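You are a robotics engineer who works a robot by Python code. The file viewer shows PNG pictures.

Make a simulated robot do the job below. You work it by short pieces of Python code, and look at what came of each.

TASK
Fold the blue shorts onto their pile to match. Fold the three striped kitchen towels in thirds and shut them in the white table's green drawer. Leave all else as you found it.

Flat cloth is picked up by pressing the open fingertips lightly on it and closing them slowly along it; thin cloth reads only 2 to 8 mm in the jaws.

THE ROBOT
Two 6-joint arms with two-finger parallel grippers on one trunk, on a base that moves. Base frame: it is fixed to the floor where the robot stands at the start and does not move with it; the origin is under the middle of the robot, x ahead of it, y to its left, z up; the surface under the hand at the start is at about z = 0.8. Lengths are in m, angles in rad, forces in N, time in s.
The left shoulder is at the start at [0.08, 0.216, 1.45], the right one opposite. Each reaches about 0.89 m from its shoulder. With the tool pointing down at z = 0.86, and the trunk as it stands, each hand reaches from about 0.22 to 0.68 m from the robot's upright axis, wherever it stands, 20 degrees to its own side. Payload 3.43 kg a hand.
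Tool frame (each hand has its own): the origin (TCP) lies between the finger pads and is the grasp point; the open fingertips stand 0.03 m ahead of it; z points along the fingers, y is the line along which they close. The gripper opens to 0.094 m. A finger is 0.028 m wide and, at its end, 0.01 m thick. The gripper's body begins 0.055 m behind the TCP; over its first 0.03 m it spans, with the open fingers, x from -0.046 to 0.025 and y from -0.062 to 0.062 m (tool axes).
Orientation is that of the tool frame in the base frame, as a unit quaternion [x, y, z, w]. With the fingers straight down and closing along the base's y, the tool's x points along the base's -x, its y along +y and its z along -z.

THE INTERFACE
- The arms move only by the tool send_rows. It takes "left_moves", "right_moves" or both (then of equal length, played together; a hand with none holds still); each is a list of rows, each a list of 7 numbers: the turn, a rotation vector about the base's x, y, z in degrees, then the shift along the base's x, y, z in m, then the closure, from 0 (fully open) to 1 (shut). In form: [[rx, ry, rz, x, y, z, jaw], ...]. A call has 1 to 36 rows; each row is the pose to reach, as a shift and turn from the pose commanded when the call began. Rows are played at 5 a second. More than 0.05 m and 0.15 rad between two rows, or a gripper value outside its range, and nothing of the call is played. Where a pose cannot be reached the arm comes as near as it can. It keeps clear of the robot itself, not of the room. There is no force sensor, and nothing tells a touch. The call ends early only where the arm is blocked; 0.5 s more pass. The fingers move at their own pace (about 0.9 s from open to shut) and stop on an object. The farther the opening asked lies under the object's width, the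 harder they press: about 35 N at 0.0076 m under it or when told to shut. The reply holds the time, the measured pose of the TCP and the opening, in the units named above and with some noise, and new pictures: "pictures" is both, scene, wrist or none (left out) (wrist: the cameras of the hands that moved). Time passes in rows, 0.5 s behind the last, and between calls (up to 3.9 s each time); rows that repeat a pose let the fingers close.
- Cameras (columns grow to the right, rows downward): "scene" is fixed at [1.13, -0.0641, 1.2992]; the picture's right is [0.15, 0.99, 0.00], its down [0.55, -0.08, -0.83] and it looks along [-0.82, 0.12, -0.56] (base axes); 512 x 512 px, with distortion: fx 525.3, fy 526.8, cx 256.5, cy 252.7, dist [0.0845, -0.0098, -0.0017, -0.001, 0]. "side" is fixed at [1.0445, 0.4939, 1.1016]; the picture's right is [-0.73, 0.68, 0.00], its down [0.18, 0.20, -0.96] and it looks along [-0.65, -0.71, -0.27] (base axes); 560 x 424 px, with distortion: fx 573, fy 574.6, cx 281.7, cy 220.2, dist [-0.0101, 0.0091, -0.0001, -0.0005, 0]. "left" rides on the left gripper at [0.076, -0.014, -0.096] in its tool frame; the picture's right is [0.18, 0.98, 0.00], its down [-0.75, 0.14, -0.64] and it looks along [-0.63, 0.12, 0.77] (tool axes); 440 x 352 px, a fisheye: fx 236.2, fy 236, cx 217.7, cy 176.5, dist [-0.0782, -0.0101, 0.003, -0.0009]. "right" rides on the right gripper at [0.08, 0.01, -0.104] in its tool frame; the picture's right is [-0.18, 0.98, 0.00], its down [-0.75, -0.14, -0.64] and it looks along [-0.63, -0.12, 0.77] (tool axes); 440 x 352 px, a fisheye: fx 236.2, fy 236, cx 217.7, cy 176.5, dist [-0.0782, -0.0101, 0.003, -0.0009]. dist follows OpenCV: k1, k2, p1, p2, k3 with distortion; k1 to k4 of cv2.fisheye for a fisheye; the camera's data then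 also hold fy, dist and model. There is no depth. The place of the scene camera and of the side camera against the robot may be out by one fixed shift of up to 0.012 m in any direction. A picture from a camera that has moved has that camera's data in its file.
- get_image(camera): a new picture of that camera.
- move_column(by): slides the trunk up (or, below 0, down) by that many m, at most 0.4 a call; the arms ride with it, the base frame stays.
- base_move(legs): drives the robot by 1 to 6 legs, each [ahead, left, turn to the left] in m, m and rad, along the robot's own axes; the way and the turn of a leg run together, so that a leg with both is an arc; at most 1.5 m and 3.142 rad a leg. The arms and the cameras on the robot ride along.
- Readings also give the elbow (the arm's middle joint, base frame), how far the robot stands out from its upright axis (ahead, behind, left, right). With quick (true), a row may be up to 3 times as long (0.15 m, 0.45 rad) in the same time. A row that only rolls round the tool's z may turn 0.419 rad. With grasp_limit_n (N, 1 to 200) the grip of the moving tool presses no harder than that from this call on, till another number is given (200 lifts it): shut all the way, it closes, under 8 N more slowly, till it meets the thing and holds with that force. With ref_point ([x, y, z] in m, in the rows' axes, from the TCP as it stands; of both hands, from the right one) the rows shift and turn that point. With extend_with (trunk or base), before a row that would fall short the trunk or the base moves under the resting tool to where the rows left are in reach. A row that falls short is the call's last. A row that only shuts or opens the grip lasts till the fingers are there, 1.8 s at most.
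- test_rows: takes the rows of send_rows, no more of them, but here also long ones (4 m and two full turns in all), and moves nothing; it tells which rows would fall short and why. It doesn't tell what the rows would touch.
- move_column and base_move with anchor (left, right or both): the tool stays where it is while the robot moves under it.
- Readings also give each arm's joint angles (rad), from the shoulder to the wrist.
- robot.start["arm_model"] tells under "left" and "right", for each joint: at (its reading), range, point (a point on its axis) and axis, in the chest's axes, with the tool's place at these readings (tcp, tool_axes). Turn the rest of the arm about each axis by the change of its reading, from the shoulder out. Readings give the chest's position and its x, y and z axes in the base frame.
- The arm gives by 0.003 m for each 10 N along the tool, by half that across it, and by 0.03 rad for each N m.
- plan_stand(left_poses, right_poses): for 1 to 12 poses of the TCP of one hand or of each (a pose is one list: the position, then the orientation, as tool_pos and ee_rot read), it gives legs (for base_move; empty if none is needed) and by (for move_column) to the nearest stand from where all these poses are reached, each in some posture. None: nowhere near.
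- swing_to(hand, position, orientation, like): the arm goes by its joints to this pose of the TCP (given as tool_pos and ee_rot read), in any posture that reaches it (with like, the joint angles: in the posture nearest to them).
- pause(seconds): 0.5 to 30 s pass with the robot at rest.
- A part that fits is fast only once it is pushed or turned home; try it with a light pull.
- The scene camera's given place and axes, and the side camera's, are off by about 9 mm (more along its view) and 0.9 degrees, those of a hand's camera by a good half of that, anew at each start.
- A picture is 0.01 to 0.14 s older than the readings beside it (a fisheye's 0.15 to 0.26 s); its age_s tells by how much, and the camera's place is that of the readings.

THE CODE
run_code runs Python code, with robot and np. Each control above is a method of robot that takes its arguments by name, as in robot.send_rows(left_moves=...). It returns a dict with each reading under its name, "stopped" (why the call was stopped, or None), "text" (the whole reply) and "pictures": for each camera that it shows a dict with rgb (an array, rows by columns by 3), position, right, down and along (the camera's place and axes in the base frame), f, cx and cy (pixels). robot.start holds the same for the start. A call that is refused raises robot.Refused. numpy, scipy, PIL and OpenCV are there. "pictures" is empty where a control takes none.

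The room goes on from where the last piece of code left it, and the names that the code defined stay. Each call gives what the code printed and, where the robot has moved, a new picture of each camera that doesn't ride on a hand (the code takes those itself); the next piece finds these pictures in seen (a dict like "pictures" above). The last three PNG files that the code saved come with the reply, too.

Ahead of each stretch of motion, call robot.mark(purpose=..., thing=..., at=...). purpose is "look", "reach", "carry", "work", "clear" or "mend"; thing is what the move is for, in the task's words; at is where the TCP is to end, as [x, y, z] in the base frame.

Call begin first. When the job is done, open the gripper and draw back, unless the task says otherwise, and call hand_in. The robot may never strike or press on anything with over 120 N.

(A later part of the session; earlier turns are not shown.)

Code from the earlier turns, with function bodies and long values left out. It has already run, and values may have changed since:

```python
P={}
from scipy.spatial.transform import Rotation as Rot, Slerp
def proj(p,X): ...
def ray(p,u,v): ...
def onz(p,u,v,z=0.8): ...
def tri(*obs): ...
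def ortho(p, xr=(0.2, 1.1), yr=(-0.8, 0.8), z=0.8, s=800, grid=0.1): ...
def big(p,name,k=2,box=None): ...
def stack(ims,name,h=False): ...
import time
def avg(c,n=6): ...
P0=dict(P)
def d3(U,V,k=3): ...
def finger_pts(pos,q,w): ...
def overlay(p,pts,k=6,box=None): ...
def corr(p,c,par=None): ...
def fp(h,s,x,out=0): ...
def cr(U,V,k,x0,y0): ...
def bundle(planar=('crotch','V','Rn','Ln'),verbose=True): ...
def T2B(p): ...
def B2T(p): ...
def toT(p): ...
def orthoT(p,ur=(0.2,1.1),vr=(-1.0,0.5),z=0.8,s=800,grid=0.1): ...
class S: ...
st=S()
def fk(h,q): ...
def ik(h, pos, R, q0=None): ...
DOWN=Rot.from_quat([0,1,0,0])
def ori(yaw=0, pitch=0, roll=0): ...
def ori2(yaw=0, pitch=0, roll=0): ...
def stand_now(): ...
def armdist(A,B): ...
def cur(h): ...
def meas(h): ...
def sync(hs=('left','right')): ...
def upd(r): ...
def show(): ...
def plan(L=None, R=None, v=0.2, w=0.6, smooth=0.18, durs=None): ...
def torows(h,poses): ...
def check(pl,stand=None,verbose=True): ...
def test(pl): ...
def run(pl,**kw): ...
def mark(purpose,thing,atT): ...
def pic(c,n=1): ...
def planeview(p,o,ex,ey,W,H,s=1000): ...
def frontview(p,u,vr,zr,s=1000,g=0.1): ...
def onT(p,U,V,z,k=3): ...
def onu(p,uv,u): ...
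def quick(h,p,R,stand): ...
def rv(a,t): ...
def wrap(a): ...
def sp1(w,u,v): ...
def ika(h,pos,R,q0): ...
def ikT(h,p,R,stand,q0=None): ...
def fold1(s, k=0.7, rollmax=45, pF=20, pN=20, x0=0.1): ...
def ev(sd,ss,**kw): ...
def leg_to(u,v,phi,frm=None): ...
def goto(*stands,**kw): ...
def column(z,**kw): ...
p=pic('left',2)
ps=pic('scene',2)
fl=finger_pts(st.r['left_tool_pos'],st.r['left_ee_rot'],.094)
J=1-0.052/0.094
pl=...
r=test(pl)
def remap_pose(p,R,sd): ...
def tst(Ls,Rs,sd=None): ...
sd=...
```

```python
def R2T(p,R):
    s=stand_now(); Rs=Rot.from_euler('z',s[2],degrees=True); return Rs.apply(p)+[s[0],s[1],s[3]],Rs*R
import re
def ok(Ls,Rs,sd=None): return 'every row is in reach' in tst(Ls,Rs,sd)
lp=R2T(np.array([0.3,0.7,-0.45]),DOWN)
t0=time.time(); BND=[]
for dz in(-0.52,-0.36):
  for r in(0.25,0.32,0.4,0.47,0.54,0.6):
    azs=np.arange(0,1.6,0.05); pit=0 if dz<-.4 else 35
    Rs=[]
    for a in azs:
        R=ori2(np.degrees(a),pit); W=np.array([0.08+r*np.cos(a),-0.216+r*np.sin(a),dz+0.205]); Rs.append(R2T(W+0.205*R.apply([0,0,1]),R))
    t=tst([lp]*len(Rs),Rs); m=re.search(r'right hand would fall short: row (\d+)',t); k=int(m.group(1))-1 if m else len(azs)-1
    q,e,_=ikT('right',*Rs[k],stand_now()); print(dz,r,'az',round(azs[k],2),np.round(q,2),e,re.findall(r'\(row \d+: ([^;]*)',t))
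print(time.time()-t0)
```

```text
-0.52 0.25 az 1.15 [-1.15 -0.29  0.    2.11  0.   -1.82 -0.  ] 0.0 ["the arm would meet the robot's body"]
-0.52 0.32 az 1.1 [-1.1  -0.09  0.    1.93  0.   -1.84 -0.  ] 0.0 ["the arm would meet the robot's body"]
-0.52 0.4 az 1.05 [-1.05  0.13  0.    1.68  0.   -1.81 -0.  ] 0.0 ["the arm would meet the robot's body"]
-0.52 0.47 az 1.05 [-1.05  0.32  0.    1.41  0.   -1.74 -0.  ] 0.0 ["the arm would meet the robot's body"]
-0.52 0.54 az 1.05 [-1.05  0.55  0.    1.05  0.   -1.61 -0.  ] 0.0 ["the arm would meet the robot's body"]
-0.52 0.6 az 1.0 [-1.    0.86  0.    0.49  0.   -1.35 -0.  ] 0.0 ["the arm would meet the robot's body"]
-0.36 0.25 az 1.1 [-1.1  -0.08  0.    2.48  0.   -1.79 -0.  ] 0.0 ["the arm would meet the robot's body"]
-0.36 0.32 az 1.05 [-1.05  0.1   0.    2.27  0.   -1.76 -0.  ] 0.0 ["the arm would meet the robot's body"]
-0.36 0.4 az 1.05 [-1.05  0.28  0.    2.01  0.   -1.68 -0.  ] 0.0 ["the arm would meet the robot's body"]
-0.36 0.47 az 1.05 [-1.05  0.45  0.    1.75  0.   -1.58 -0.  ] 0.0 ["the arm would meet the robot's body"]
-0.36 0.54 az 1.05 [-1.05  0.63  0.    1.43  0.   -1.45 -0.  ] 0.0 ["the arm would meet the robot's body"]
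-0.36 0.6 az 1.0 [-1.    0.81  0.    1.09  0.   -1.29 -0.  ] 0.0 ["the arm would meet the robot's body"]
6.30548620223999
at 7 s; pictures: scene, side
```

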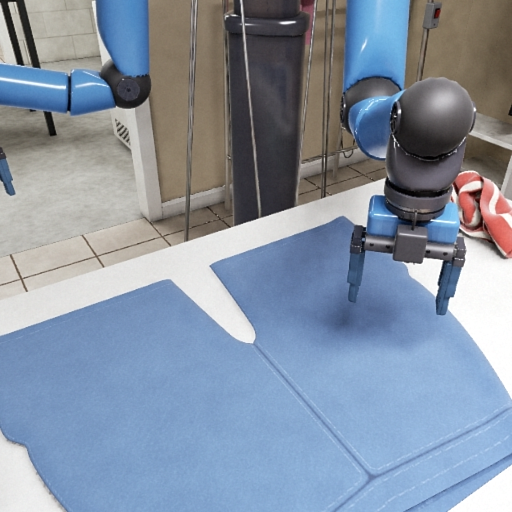

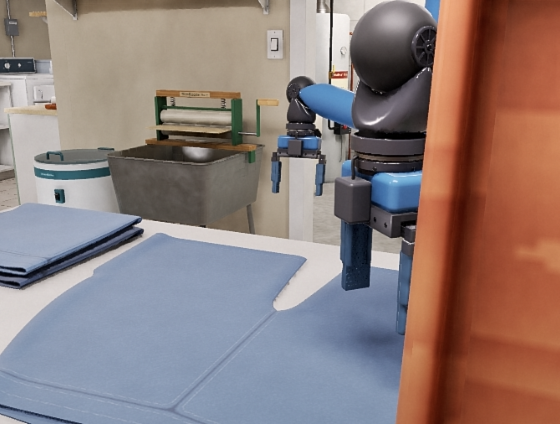

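```python
_ika=ika
def ika(h,pos,R,q0):
    q,e,pts=_ika(h,pos,R,q0); return q,e+0.2*max(0,-0.96-q[0]),pts
C=[]
for phi in range(-40,-14,3):
  for v0 in np.arange(0,0.2,0.02):
    for zc in(1.28,1.30,1.32,1.35,1.38):
      for pf in(0,8,15):
        for uf in (0.79,0.81):
          sd=(0.095,v0,phi,zc); l=((uf,-0.04-(uf-.79)*.5,0.83),ori2(-15,pf)); rr=((0.412,0.058,0.83),ori(-4,5))
          a=ikT('left',*l,sd)
          if a[1]>0 or a[0][3]<.42: continue
          b=ikT('right',*rr,sd)
          if b[1]>0: continue
          C.append((armdist(a[2],b[2]),sd,pf,uf,a[0][3],b[0][0],l,rr))
C.sort(key=lambda c:-c[0])
for pf in(0,8,15):
    for c in [c for c in C if c[2]==pf][:5]:
        print(np.round(c[0],3),np.round(c[1],2),c[2:4],np.round(c[4:6],2),tst([c[6]]*2,[((0.38,-0.2,0.86),ori(-4,5)),c[7]],c[1])[:110])
```

```text
0.19 [  0.1    0.18 -40.     1.35] (0, 0.79) [ 0.53 -0.94] every row is in reach
0.185 [  0.1    0.16 -37.     1.35] (0, 0.79) [ 0.54 -0.96] every row is in reach
0.179 [  0.1    0.18 -40.     1.3 ] (0, 0.81) [ 0.56 -0.94] every row is in reach
0.179 [  0.1    0.18 -37.     1.28] (0, 0.81) [ 0.51 -0.91] right hand would fall short: row 1, 2 (row 1: joint 5 at its end (1 is at the shoulder); short by 0.056 m and 
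0.177 [  0.1    0.18 -37.     1.32] (0, 0.79) [ 0.6  -0.91] every row is in reach
0.192 [  0.1    0.18 -37.     1.38] (8, 0.79) [ 0.5  -0.91] every row is in reach
0.188 [  0.1    0.16 -34.     1.38] (8, 0.79) [ 0.5  -0.92] every row is in reach
0.185 [  0.1    0.18 -34.     1.32] (8, 0.81) [ 0.47 -0.87] every row is in reach
0.184 [  0.1    0.14 -31.     1.38] (8, 0.79) [ 0.5  -0.94] every row is in reach
0.182 [  0.1    0.18 -28.     1.32] (8, 0.79) [ 0.44 -0.8 ] every row is in reach
0.194 [  0.1    0.18 -37.     1.38] (15, 0.81) [ 0.46 -0.91] every row is in reach
0.191 [  0.1    0.18 -31.     1.38] (15, 0.79) [ 0.44 -0.84] every row is in reach
0.189 [  0.1    0.16 -34.     1.38] (15, 0.81) [ 0.46 -0.92] every row is in reach
0.186 [  0.1    0.16 -28.     1.38] (15, 0.79) [ 0.44 -0.85] every row is in reach
0.185 [  0.1    0.14 -31.     1.38] (15, 0.81) [ 0.46 -0.94] every row is in reach
at 7 s; pictures: scene, side
```

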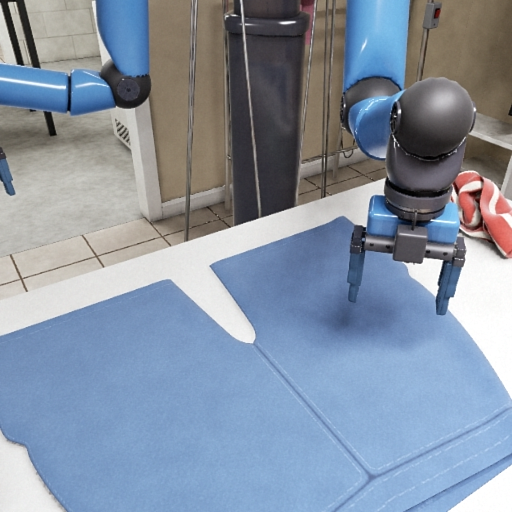

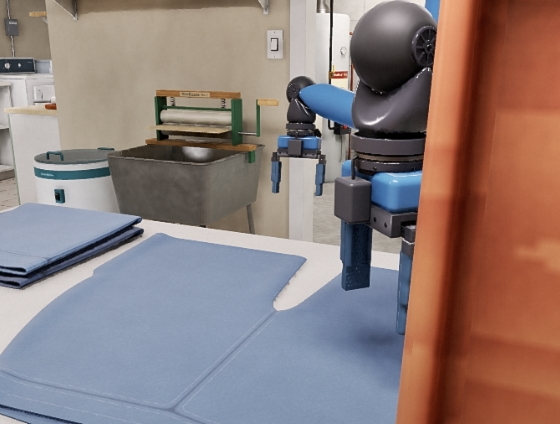

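```python
LEGS=[(0.305,0.355,0.34,0.39),(0.305,0.355,-0.915,-0.865)]
def footprint(sd):
    pts=[]
    for a in np.radians([60,180,-60]):
        c=0.145*np.array([np.cos(a),np.sin(a)])
        pts+=[c+0.17*np.array([np.cos(t),np.sin(t)]) for t in a+np.radians(np.arange(-60,61,10))]
        pts+=[0.32*np.array([np.cos(a),np.sin(a)])+t*np.array([-np.sin(a),np.cos(a)]) for t in(-.08,-.04,0,.04,.08)]
    from scipy.spatial import ConvexHull
    pts=np.array(pts); pts=pts[ConvexHull(pts).vertices]; pts=np.vstack([a+(b-a)*t for a,b in zip(pts,np.roll(pts,-1,0)) for t in(0,.25,.5,.75)])
    return pts
FP=footprint(None)
def legclear(sd):
    q=FP@rv([0,0,1],np.radians(sd[2]))[:2,:2].T+sd[:2]
    return min(np.hypot(np.maximum(0,np.maximum(a-q[:,0],q[:,0]-b)),np.maximum(0,np.maximum(c-q[:,1],q[:,1]-d))).min() for a,b,c,d in LEGS)
print('now',legclear(stand_now()))
C=[]
for u0 in (0.06,0.08,0.095):
 for phi in range(-36,-9,2):
  for v0 in np.arange(-0.02,0.14,0.015):
    if legclear(np.array((u0,v0,phi)))<0.035: continue
    for zc in(1.30,1.32,1.35,1.38):
      for pf in(0,8,15):
        for uf in (0.80,):
          sd=(u0,v0,phi,zc); l=((uf,-0.04-(uf-.79)*.5,0.83),ori2(-15,pf)); rr=((0.412,0.058,0.83),ori(-4,8))
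          a=ikT('left',*l,sd)
          if a[1]>0 or a[0][3]<.42: continue
          b=ikT('right',*rr,sd)
          if b[1]>0: continue
          C.append((armdist(a[2],b[2]),sd,pf,uf,a[0][3],b[0][0],l,rr))
C.sort(key=lambda c:-c[0])
for pf in(0,8,15):
    for c in [c for c in C if c[2]==pf][:5]:
        print(np.round(c[0],3),np.round(c[1],3),c[2:4],np.round(c[4:6],2),'leg %.3f'%legclear(np.array(c[1])),tst([c[6]]*2,[((0.38,-0.2,0.86),ori(-4,5)),c[7]],c[1])[:110])
```

```text
now 0.07094526849490569
0.149 [  0.095   0.04  -10.      1.3  ] (8, 0.8) [ 0.42 -0.95] leg 0.046 right hand would fall short: row 1, 2 (row 1: the arm would meet the robot's body; short by 0.192 m and 0.524 
0.145 [  0.08    0.055 -12.      1.32 ] (15, 0.8) [ 0.44 -0.92] leg 0.045 every row is in reach
0.139 [  0.06    0.085 -18.      1.3  ] (15, 0.8) [ 0.47 -0.89] leg 0.036 every row is in reach
0.137 [  0.06   0.07 -16.     1.3 ] (15, 0.8) [ 0.45 -0.9 ] leg 0.047 every row is in reach
0.136 [  0.095   0.055 -10.      1.32 ] (15, 0.8) [ 0.54 -0.92] leg 0.038 right hand would fall short: row 1, 2 (row 1: the arm would meet the robot's body; short by 0.174 m and 0.506 
0.135 [  0.08    0.055 -10.      1.3  ] (15, 0.8) [ 0.46 -0.89] leg 0.044 every row is in reach
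at 7 s; pictures: scene, side
```

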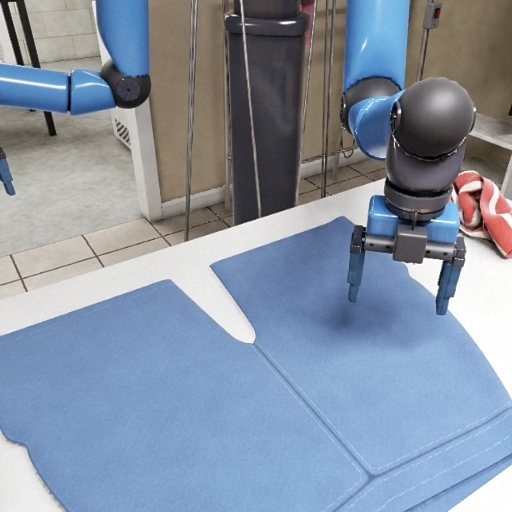

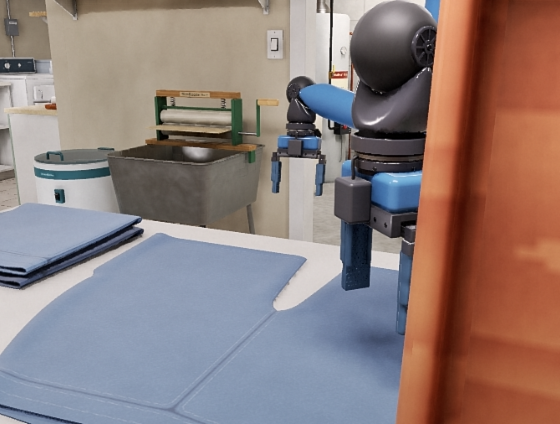

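```python
def ika(h,pos,R,q0):
    q,e,pts=_ika(h,pos,R,q0); return q,e+0.2*max(0,-0.985-q[0]),pts
C=[]
for u0 in (0.05,0.065,0.08,0.095):
 for phi in range(-32,-9,2):
  for v0 in np.arange(0.0,0.12,0.01):
    if legclear(np.array((u0,v0,phi)))<0.04: continue
    for zc in(1.28,1.30,1.32,1.35):
      for pf,uf in((0,.78),(0,.79),(6,.79),(6,.80)):
          sd=(u0,v0,phi,zc); l=((uf,-0.036-(uf-.79)*.5,0.83),ori2(-15,pf)); rr=((0.425,0.057,0.83),ori(-4,0))
          a=ikT('left',*l,sd)
          if a[1]>0 or a[0][3]<.42: continue
          b=ikT('right',*rr,sd)
          if b[1]>0: continue
          C.append((armdist(a[2],b[2]),sd,pf,uf,a[0][3],b[0][0],l,rr))
C.sort(key=lambda c:-c[0])
for key in((0,.78),(0,.79),(6,.79),(6,.80)):
    for c in [c for c in C if c[2:4]==key][:4]:
        print(np.round(c[0],3),np.round(c[1],3),c[2:4],np.round(c[4:6],2),'leg %.3f'%legclear(np.array(c[1])),tst([c[6]]*2,[((0.42,-0.2,0.86),ori(-4,0)),c[7]],c[1])[:110])
```

```text
0.143 [  0.095   0.03  -16.      1.35 ] (0, 0.78) [ 0.45 -0.97] leg 0.046 every row is in reach
0.139 [  0.095   0.01  -14.      1.35 ] (0, 0.78) [ 0.46 -0.98] leg 0.063 every row is in reach
0.133 [  0.095   0.03  -12.      1.32 ] (0, 0.78) [ 0.43 -0.92] leg 0.052 right hand would fall short: row 1 (row 1: joint 5 at its end (1 is at the shoulder); short by 0.011 m and 0.0
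0.131 [  0.065   0.04  -20.      1.32 ] (0, 0.78) [ 0.43 -0.95] leg 0.057 every row is in reach
0.138 [  0.095   0.04  -16.      1.32 ] (0, 0.79) [ 0.44 -0.95] leg 0.041 right hand would fall short: row 1 (row 1: joint 5 at its end (1 is at the shoulder); short by 0.012 m and 0.0
0.137 [  0.065   0.05  -24.      1.32 ] (0, 0.79) [ 0.43 -0.98] leg 0.047 every row is in reach
0.133 [  0.095   0.02  -14.      1.32 ] (0, 0.79) [ 0.45 -0.96] leg 0.057 right hand would fall short: row 1 (row 1: joint 5 at its end (1 is at the shoulder); short by 0.012 m and 0.0
0.13 [  0.095   0.    -12.      1.32 ] (0, 0.79) [ 0.45 -0.97] leg 0.074 right hand would fall short: row 1 (row 1: joint 5 at its end (1 is at the shoulder); short by 0.012 m and 0.0
0.139 [  0.08   0.04 -18.     1.35] (6, 0.79) [ 0.44 -0.95] leg 0.049 every row is in reach
0.135 [  0.08   0.02 -16.     1.35] (6, 0.79) [ 0.45 -0.96] leg 0.064 every row is in reach
0.133 [  0.095   0.03  -14.      1.35 ] (6, 0.79) [ 0.49 -0.94] leg 0.051 every row is in reach
0.133 [  0.08   0.   -14.     1.35] (6, 0.79) [ 0.44 -0.97] leg 0.081 every row is in reach
0.134 [  0.08   0.05 -18.     1.32] (6, 0.8) [ 0.43 -0.93] leg 0.044 right hand would fall short: row 1 (row 1: joint 5 at its end (1 is at the shoulder); short by 0.012 m and 0.0
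0.133 [  0.095   0.02  -16.      1.35 ] (6, 0.8) [ 0.5  -0.98] leg 0.054 every row is in reach
0.129 [  0.08   0.03 -16.     1.32] (6, 0.8) [ 0.44 -0.94] leg 0.059 right hand would fall short: row 1 (row 1: joint 5 at its end (1 is at the shoulder); short by 0.012 m and 0.0
0.128 [  0.095   0.04  -14.      1.32 ] (6, 0.8) [ 0.47 -0.92] leg 0.045 right hand would fall short: row 1 (row 1: joint 5 at its end (1 is at the shoulder); short by 0.013 m and 0.0
at 7 s; pictures: scene, side
```

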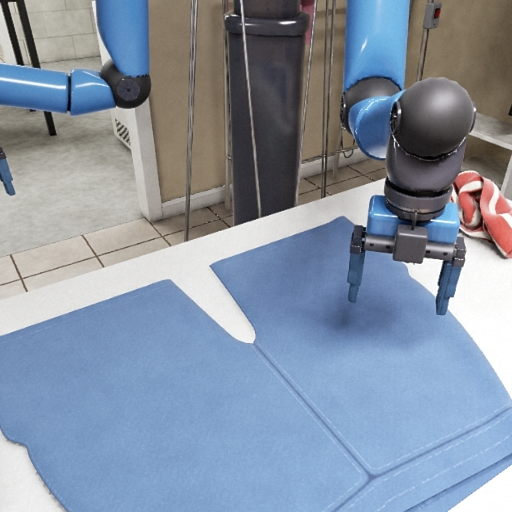

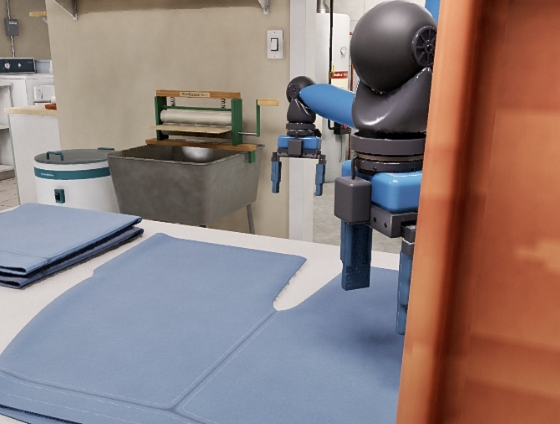

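```python
def tip(p,R): return np.array(p,float)-0.03*R.apply([0,0,1])   # TCP for a fingertip point
A=np.array([0.088,0.03,-18,1.35]); s0=stand_now()
print([round(legclear(s0+(A-s0)*t),3) for t in np.linspace(0,1,6)])
def TP(p,R): return (tip(p,R),R)
Ls=[TP((0.79,-0.036,0.835),ori2(-15,6)),TP((0.79,-0.036,0.80),ori2(-15,6)),TP((0.784,-0.06,0.80),ori2(-15,6)),TP((0.785,-0.072,0.845),ori(-13,14,2)),TP((0.785,-0.108,0.885),ori(-10,22,8))]
Rs=[TP((0.425,0.057,0.835),ori(-4)),TP((0.425,0.057,0.80),ori(-4)),TP((0.423,0.031,0.80),ori(-4)),TP((0.42,0.005,0.87),ori(-4,10,10)),TP((0.42,-0.063,0.95),ori(-6,18,25))]
for l,r_ in zip(Ls,Rs):
    a=ikT('left',*l,A);b=ikT('right',*r_,A);print(np.round(a[0],2),a[1],np.round(b[0],2),b[1],round(armdist(a[2],b[2]),3))
print(tst([Ls[0]]+Ls,[((0.42,-0.2,0.87),ori(-4,0))]+Rs,A))
B=np.array([0.105,-0.373,-4,1.35])
def ride(p,R,A,B):
    Rd=Rot.from_euler('z',B[2]-A[2],degrees=True); return Rd.apply(np.array(p)-[A[0],A[1],A[3]])+[B[0],B[1],B[3]],Rd*R
L2=[ride(*Ls[-1],A,B),TP((0.788,-0.37,0.85),ori(10,22,18)),TP((0.785,-0.385,0.812),ori(15,20,20))]
R2=[ride(*Rs[-1],A,B),TP((0.425,-0.45,0.88),ori(6,12,35)),TP((0.423,-0.475,0.812),ori(4,8,35))]
print(L2[0][0],R2[0][0])
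for l,r_ in zip(L2,R2):
    a=ikT('left',*l,B);b=ikT('right',*r_,B);print(np.round(a[0],2),a[1],np.round(b[0],2),b[1],round(armdist(a[2],b[2]),3))
print(tst(L2,R2,B))
```

```text
[np.float64(0.071), np.float64(0.068), np.float64(0.063), np.float64(0.056), np.float64(0.047), np.float64(0.049)]
[-0.11  0.73  0.    0.84 -0.02 -1.47  0.16] 0.0 [-0.98  0.19  0.    1.72  0.   -1.9   0.73] 0.0 0.076
[-0.11  0.77  0.    0.67 -0.02 -1.33  0.16] 0.0 [-0.98  0.17  0.    1.63  0.   -1.8   0.73] 0.0 0.107
[-0.15  0.8   0.    0.6  -0.02 -1.3   0.21] 0.0 [-0.93  0.13  0.    1.69  0.   -1.81  0.69] 0.0 0.12
[-0.21  0.68  0.    0.94 -0.15 -1.43  0.3 ] 0.0 [-0.84 -0.03  0.    2.07  0.06 -1.8   0.63] 0.0 0.132
[-0.33  0.7   0.    0.99 -0.34 -1.46  0.44] 0.0 [-0.48 -0.15  0.    2.39  0.36 -1.81  0.51] 0.0 0.166
left hand would fall short: row 4 (row 4: the arm would meet the other arm; short by 0.015 m and 0.0 rad; another posture of the arm reaches the last pose; with extend_with the robot looks for a place from which the rows are in reach)
right hand would fall short: row 2, 3, 4 (row 2: the arm would meet the other arm; short by 0.031 m and 0.0 rad; another posture of the arm reaches the last pose; with extend_with the robot looks for a place from which the rows are in reach)
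[ 0.8047 -0.3448  0.9125] [ 0.4436 -0.3969  0.9759]
[-0.33  0.7   0.    0.99 -0.34 -1.46  0.44] 0.0 [-0.48 -0.15  0.    2.39  0.36 -1.81  0.51] 0.0 0.166
[-0.43  0.66  0.    0.93 -0.45 -1.4   0.65] 0.0 [-0.13 -0.4   0.    2.29  0.58 -1.6   0.13] 0.0 0.233
[-0.46  0.79  0.    0.58 -0.49 -1.26  0.86] 0.0 [-0.   -0.38  0.    2.07  0.61 -1.57 -0.05] 0.0 0.281
every row is in reach
at 7 s; pictures: scene, side
```

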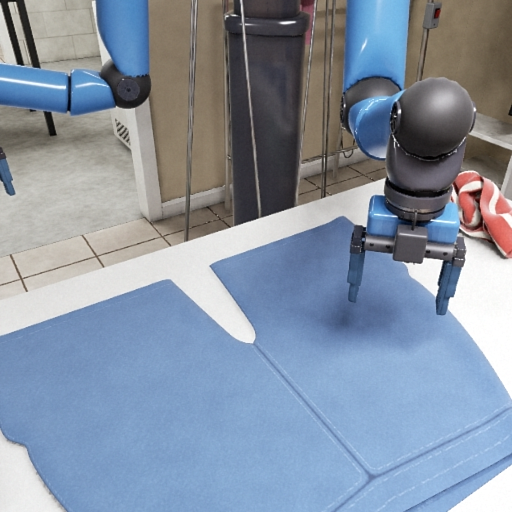

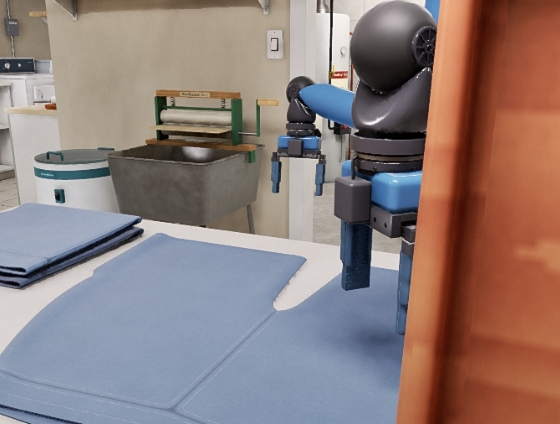

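```python
mark('reach','blue shorts',(0.425,0.057,0.865))
r=goto((0.088,0.028,-18))
J=1-0.052/0.094
pl=plan(L=[((0.69,0.15,0.915),ori(-17,5),0.1),((0.72,0.13,0.915),ori(-16,6),.3),((0.735,0.11,0.915),ori(-15,6),J)],
        R=[((0.30,-0.36,0.885),ori(10,5),0.1),((0.42,-0.12,0.89),ori(-3,2),0.3),((0.425,0.057,0.858),ori(-4),J)],v=0.22)
check(pl);r=test(pl); print([np.round(x[0],3) for x in pl['right']])
```

```text
[[0.03138394645802326, -0.040040678014093126, 0.48132614700559984]] None
t 8.4 stopped None stand [  0.0831   0.0309 -17.4457   1.3498]
left T [0.6723 0.1698 0.9044] err [0. 0. 0.] rot err 0.0 w 0.0939 q [ 0.21  0.3   0.    1.7   0.   -1.99 -0.21]
right T [ 0.2115 -0.5118  0.8208] err [0. 0. 0.] rot err 0.0 w 0.0939 q [ 1.02 -0.04  0.    1.84  0.17 -1.86 -1.9 ]
rows 18 ik err [0.     0.0006] at [ 0 11] arm dist 0.112 at 17 elbow z 0.986 dq 0.24 
  end q {'left': array([ 0.1 ,  0.45,  0.  ,  1.49, -0.02, -1.83, -0.06]), 'right': array([-0.96,  0.19,  0.  ,  1.69,  0.  , -1.88,  0.73])}
every row is in reach
[array([ 0.216, -0.505,  0.824]), array([ 0.226, -0.487,  0.831]), array([ 0.243, -0.458,  0.844]), array([ 0.263, -0.424,  0.858]), array([ 0.282, -0.39 ,  0.871]), array([ 0.302, -0.355,  0.881]), array([ 0.321, -0.319,  0.885]), array([ 0.339, -0.281,  0.887]), array([ 0.358, -0.244,  0.887]), array([ 0.377, -0.207,  0.888]), array([ 0.395, -0.169,  0.889]), array([ 0.411, -0.129,  0.888]), array([ 0.419, -0.089,  0.884]), array([ 0.422, -0.049,  0.877]), array([ 0.423, -0.008,  0.87 ]), array([0.424, 0.027, 0.863]), array([0.425, 0.049, 0.859]), array([0.425, 0.057, 0.858])]
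at 8 s; pictures: scene, side
```

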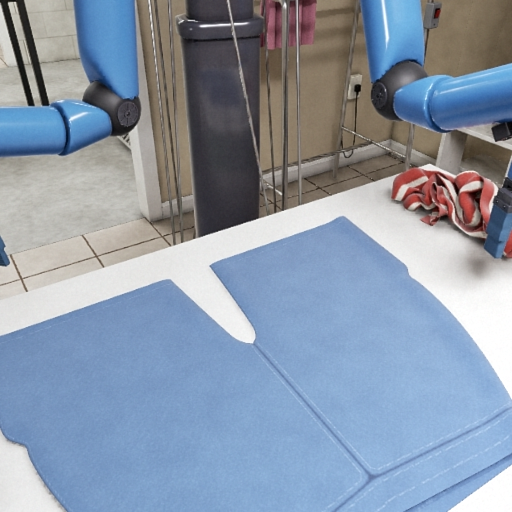

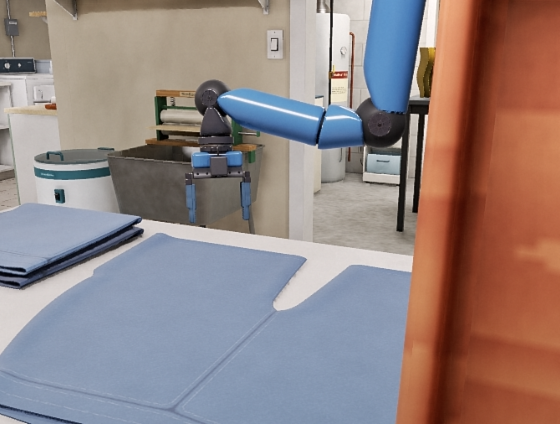

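```python
GREEN1=pic('left',2); big(GREEN1,'l.png',3)
pl=plan(R=[((0.25,-0.43,0.875),ori(20,7),0.1),((0.42,-0.12,0.885),ori(-3,2),0.3),((0.425,0.057,0.853),ori(-4),J)],v=0.22)
check(pl);r=test(pl)
if 'every row' in r['text']:
    run(pl); p=pic('right',2); big(p,'r.png',3); ps=pic('scene',2)
    overlay(ps,finger_pts(st.r['right_tool_pos'],st.r['right_ee_rot'],st.r['right_width']),8,(290,160,420,270)).save('b.png')
```

```text
rows 18 ik err [0. 0.] at [0 0] arm dist 0.136 at 17 elbow z 0.986 dq 0.22 
  end q {'left': array([ 0.21,  0.31,  0.  ,  1.68,  0.  , -1.98, -0.21]), 'right': array([-0.96,  0.19,  0.  ,  1.68,  0.  , -1.87,  0.73])}
right hand would fall short: row 5, 6, 7, 8, 9, 10, 11, 12, 13, 14, 15, 16, 17, 18 (row 5: the arm would meet the robot's body; short by 0.017 m and 0.035 rad; another posture of the arm reaches the last pose; with extend_with the robot looks for a place from which the rows are in reach)
at 8 s; pictures: scene, side, l.png
```

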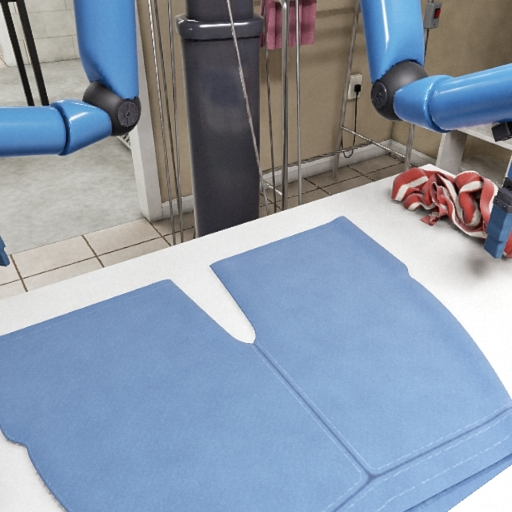

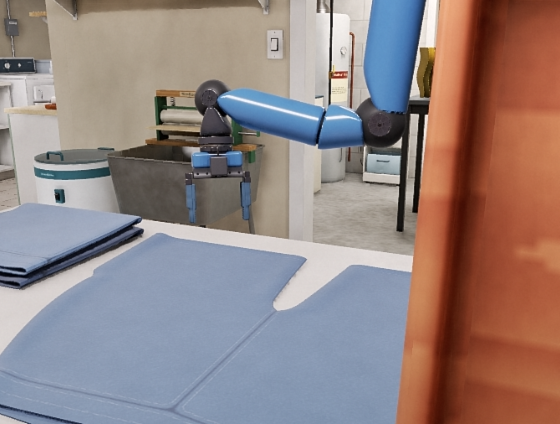

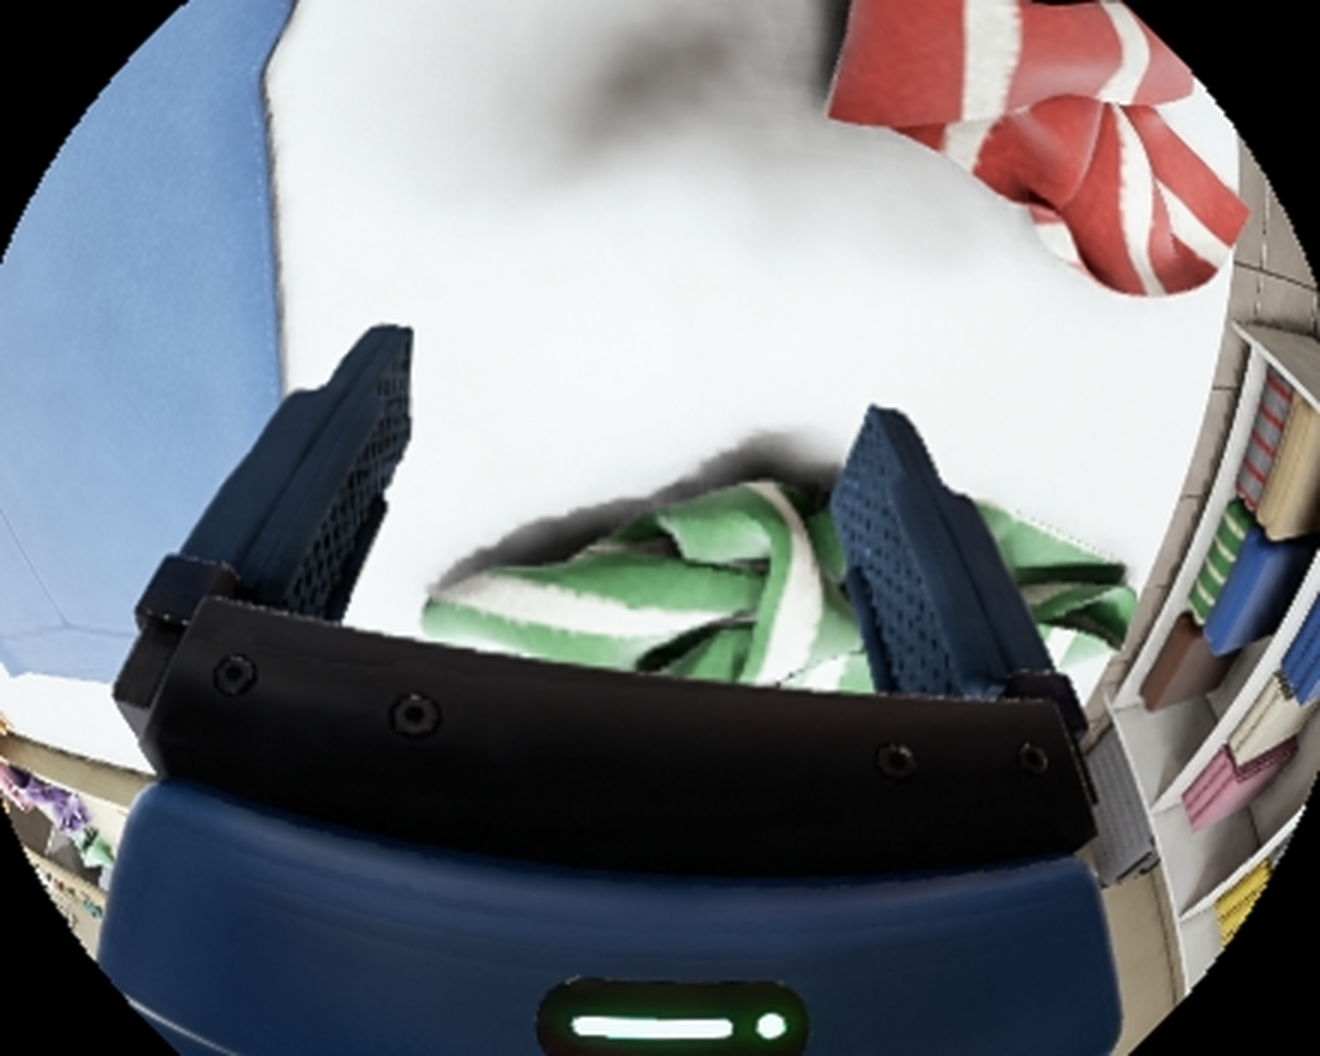

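```python
def go(pl,**kw):
    r=test(pl)
    if 'every row is in reach' in r['text']: return run(pl,**kw)
    check(pl); print('NOT RUN'); return False
pl=plan(R=[((0.30,-0.36,0.885),ori(10,5),0.1),((0.42,-0.12,0.885),ori(-3,2),0.3),((0.425,0.057,0.853),ori(-4),J)],v=0.22)
if go(pl):
    p=pic('right',2); big(p,'r.png',3); ps=pic('scene',2)
    overlay(ps,finger_pts(st.r['right_tool_pos'],st.r['right_ee_rot'],st.r['right_width']),8,(290,160,420,270)).save('b.png')
```

```text
every row is in reach
t 12.8 stopped None stand [  0.0831   0.0309 -17.5603   1.3498]
left T [0.6729 0.1692 0.904 ] err [ 0.0006 -0.0006 -0.0004] rot err 0.1 w 0.0939 q [ 0.21  0.3   0.    1.7   0.   -1.99 -0.21]
right T [0.4253 0.0563 0.8529] err [ 0.0003 -0.0007 -0.0001] rot err 0.3 w 0.0521 q [-0.97  0.18  0.    1.7   0.   -1.87  0.74]
at 13 s; pictures: scene, side, r.png, b.png
```

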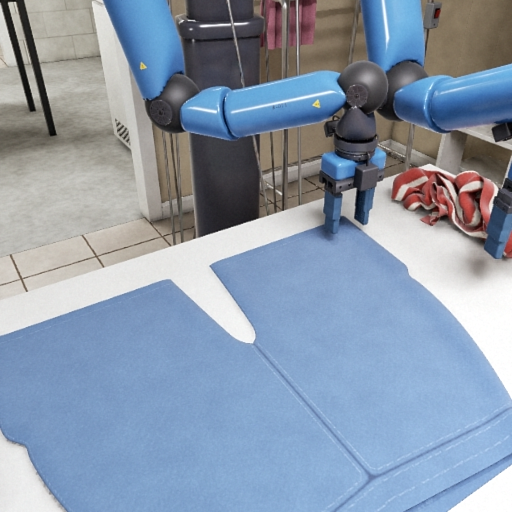

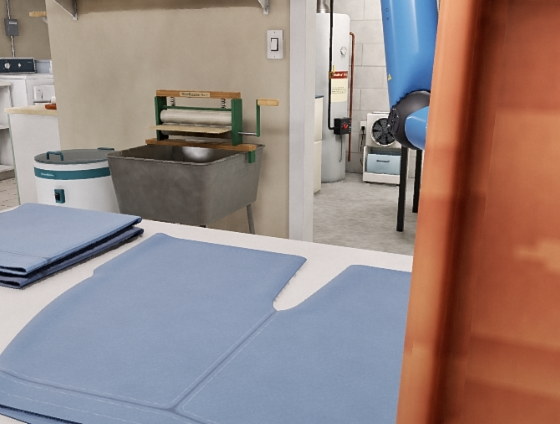

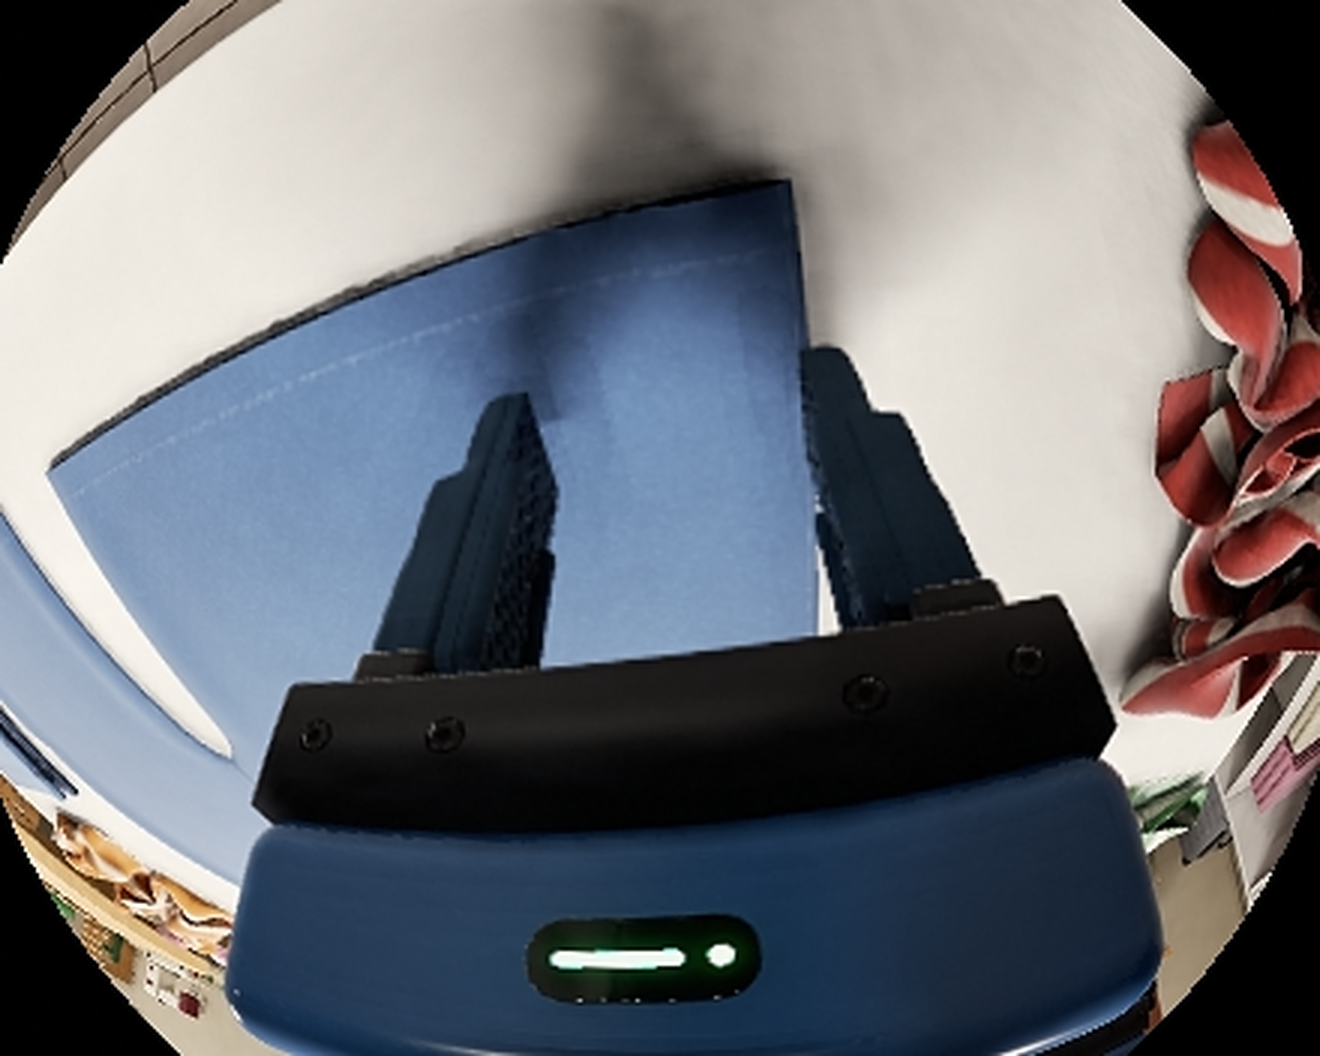

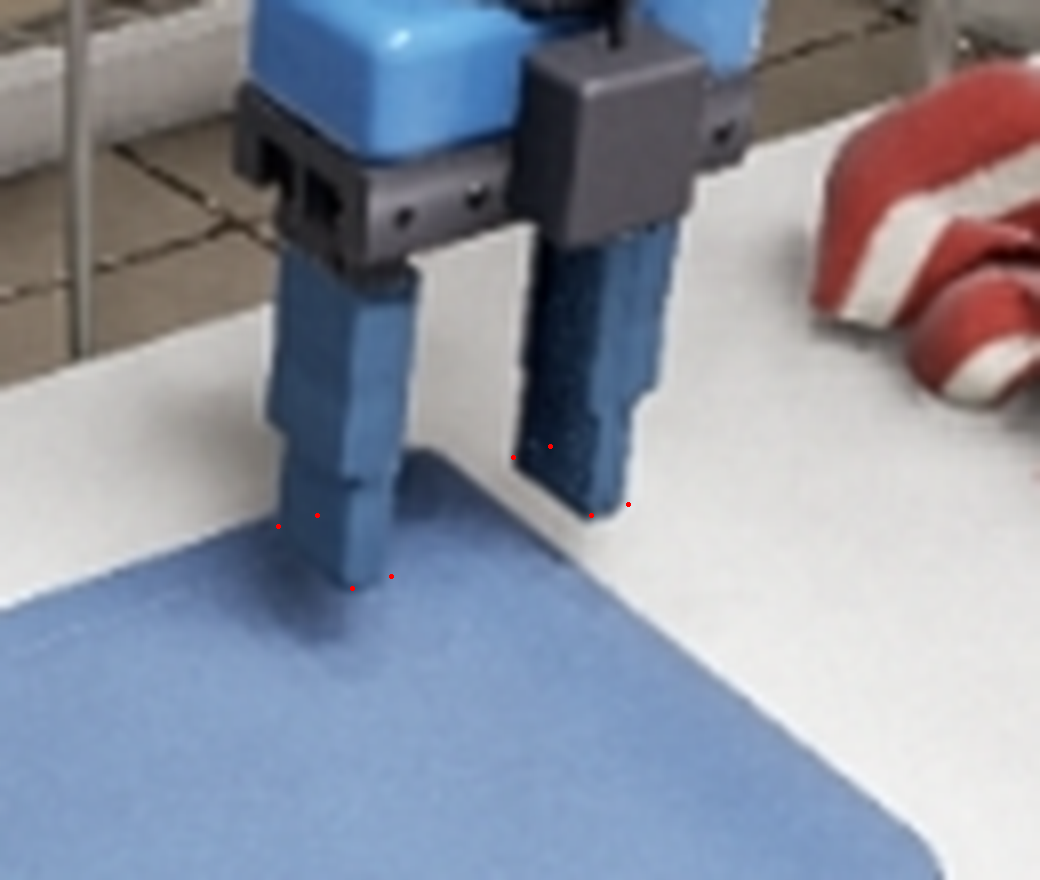

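```python
pr=P['right']; s0c=corr(P0['scene'],'scene')
for a,b in [((790,181),(1030,647)),((49,471),(629,797))]:
    Xp,e=tri((pr,*d3(*a)),(s0c,*d3(*b))); print(B2T(Xp),e)
print(onT(pr,800,300,.805),onT(pr,815,600,.805))
mark('reach','blue shorts',(0.425,0.057,0.83))
pl=plan(R=[((0.425,0.057,0.830),)],v=0.05,smooth=.1)
run(pl); p=pic('right',2); big(p,'r.png',3)
```

```text
[0.3795 0.092  0.807 ] [0.0024, 0.0024]
[ 0.3806 -0.1881  0.7986] [0.0017, 0.0017]
[0.4102 0.091  0.805 ] [0.5071 0.0824 0.805 ]
t 13.9 stopped None stand [  0.0831   0.0309 -17.5603   1.35  ]
left T [0.6725 0.1689 0.9045] err [ 0.0002 -0.0008  0.0001] rot err 0.1 w 0.0939 q [ 0.21  0.3   0.    1.69  0.   -1.99 -0.21]
right T [0.4258 0.0568 0.8329] err [ 0.0008 -0.0002  0.0029] rot err 0.2 w 0.0521 q [-0.97  0.17  0.    1.64  0.   -1.81  0.74]
at 14 s; pictures: scene, side, r.png
```

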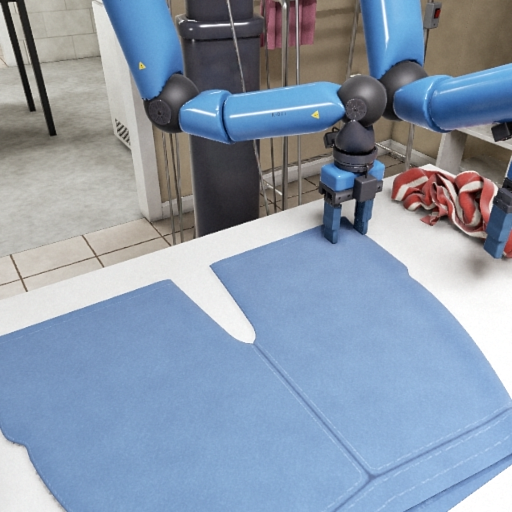

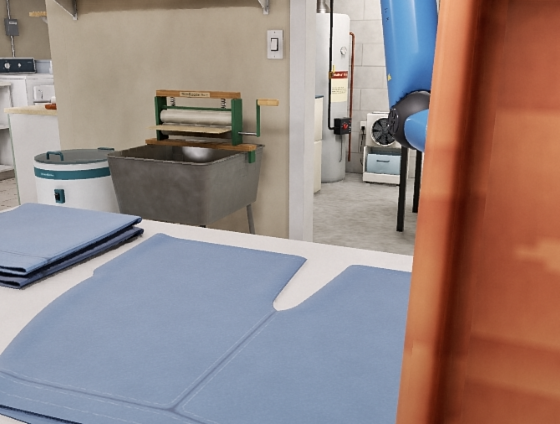

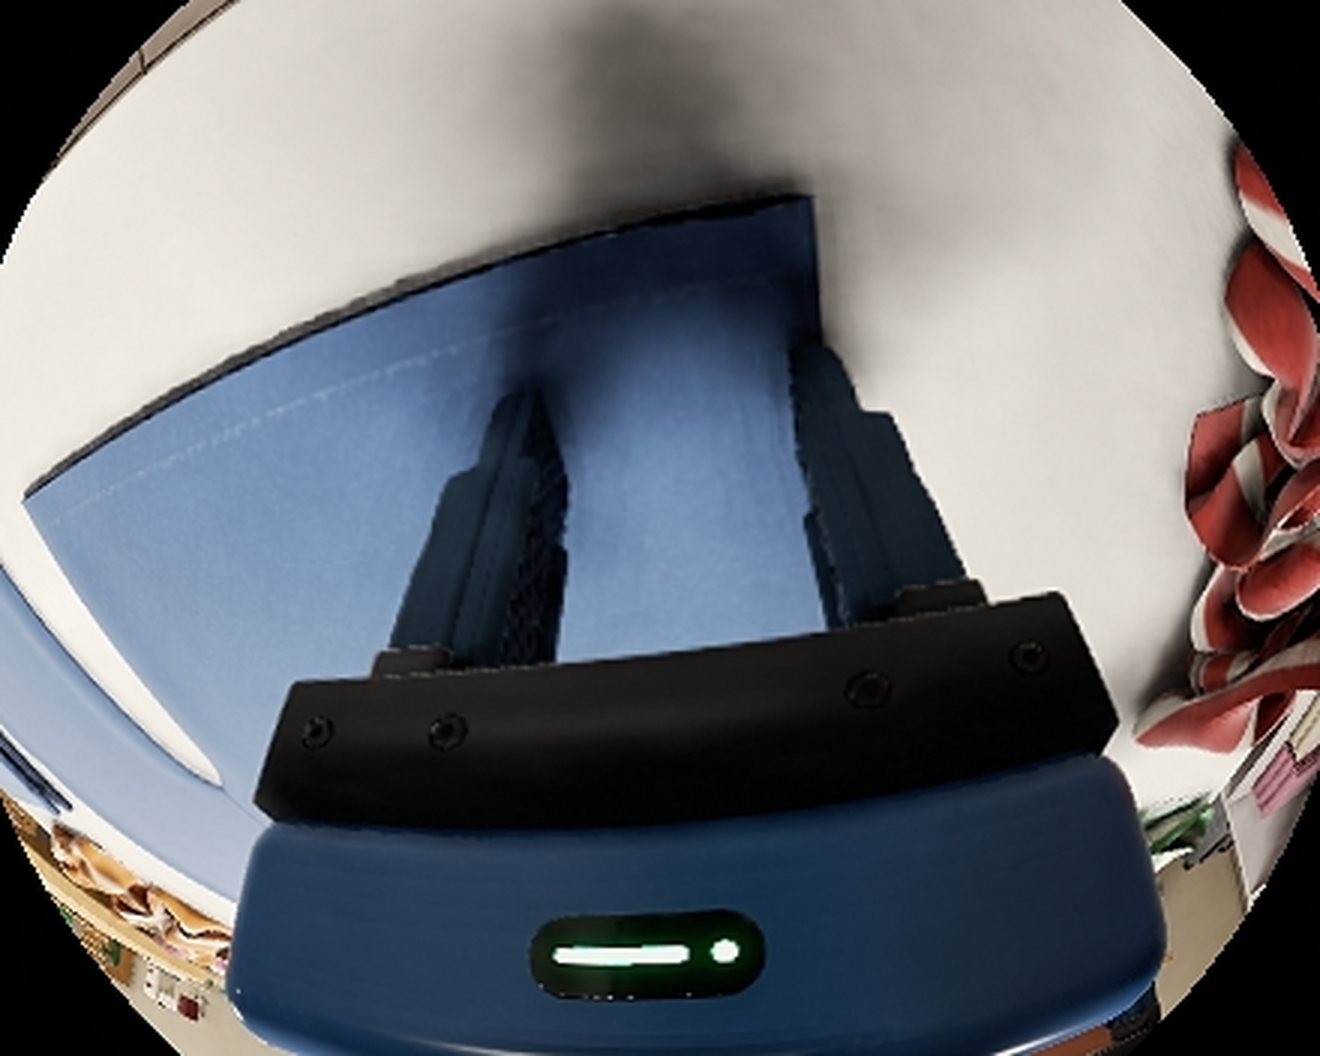

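```python
_plan=plan
def plan(*a,**k):
    pl=_plan(*a,**k)
    for h,rows in pl.items():
        last=st.jaw[h]; fin=rows[-1][2]
        for i,(p,R,j) in enumerate(rows):
            if i<len(rows)-1 and (abs(j-last)<0.036 or 0<abs(fin-j)<0.036): j=last if abs(j-last)<0.036 else fin
            rows[i]=(p,R,j); last=j
    return pl
def pinch(spec,n=10,rise=0.0,hold=3):
    # spec: hand -> total TCP shift (table frame) while the jaws close slowly
    pl={}
    for h,d in spec.items():
        p,R=cur(h); j0=st.jaw[h]; rows=[]
        for i in range(1,n+1+hold):
            j=j0+(1-j0)*min(1,i/n); s=np.clip((i-1)/n,0,1)
            rows.append((p+np.array(d)*s+[0,0,rise*np.clip((s-.5)*2,0,1)],R,j))
        pl[h]=rows
    return pl
ey=cur('right')[1].apply([0,1,0]); print(ey)
pl=pinch({'right':-0.023*ey})
go(pl); p=pic('right',2); big(p,'r.png',3); big(pic('scene',2),'b.png',8,(270,160,420,280))
```

```text
[0.0698 0.9976 0.    ]
every row is in reach
t 17.1 stopped None stand [  0.0831   0.0309 -17.5603   1.3498]
left T [0.6726 0.1693 0.9042] err [ 0.0003 -0.0004 -0.0002] rot err 0.1 w 0.0939 q [ 0.21  0.3   0.    1.7   0.   -1.99 -0.21]
right T [0.4245 0.0353 0.8331] err [0.0011 0.0013 0.0031] rot err 0.3 w 0.0103 q [-0.93  0.13  0.    1.69  0.   -1.82  0.7 ]
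at 17 s; pictures: scene, side, r.png, b.png
```

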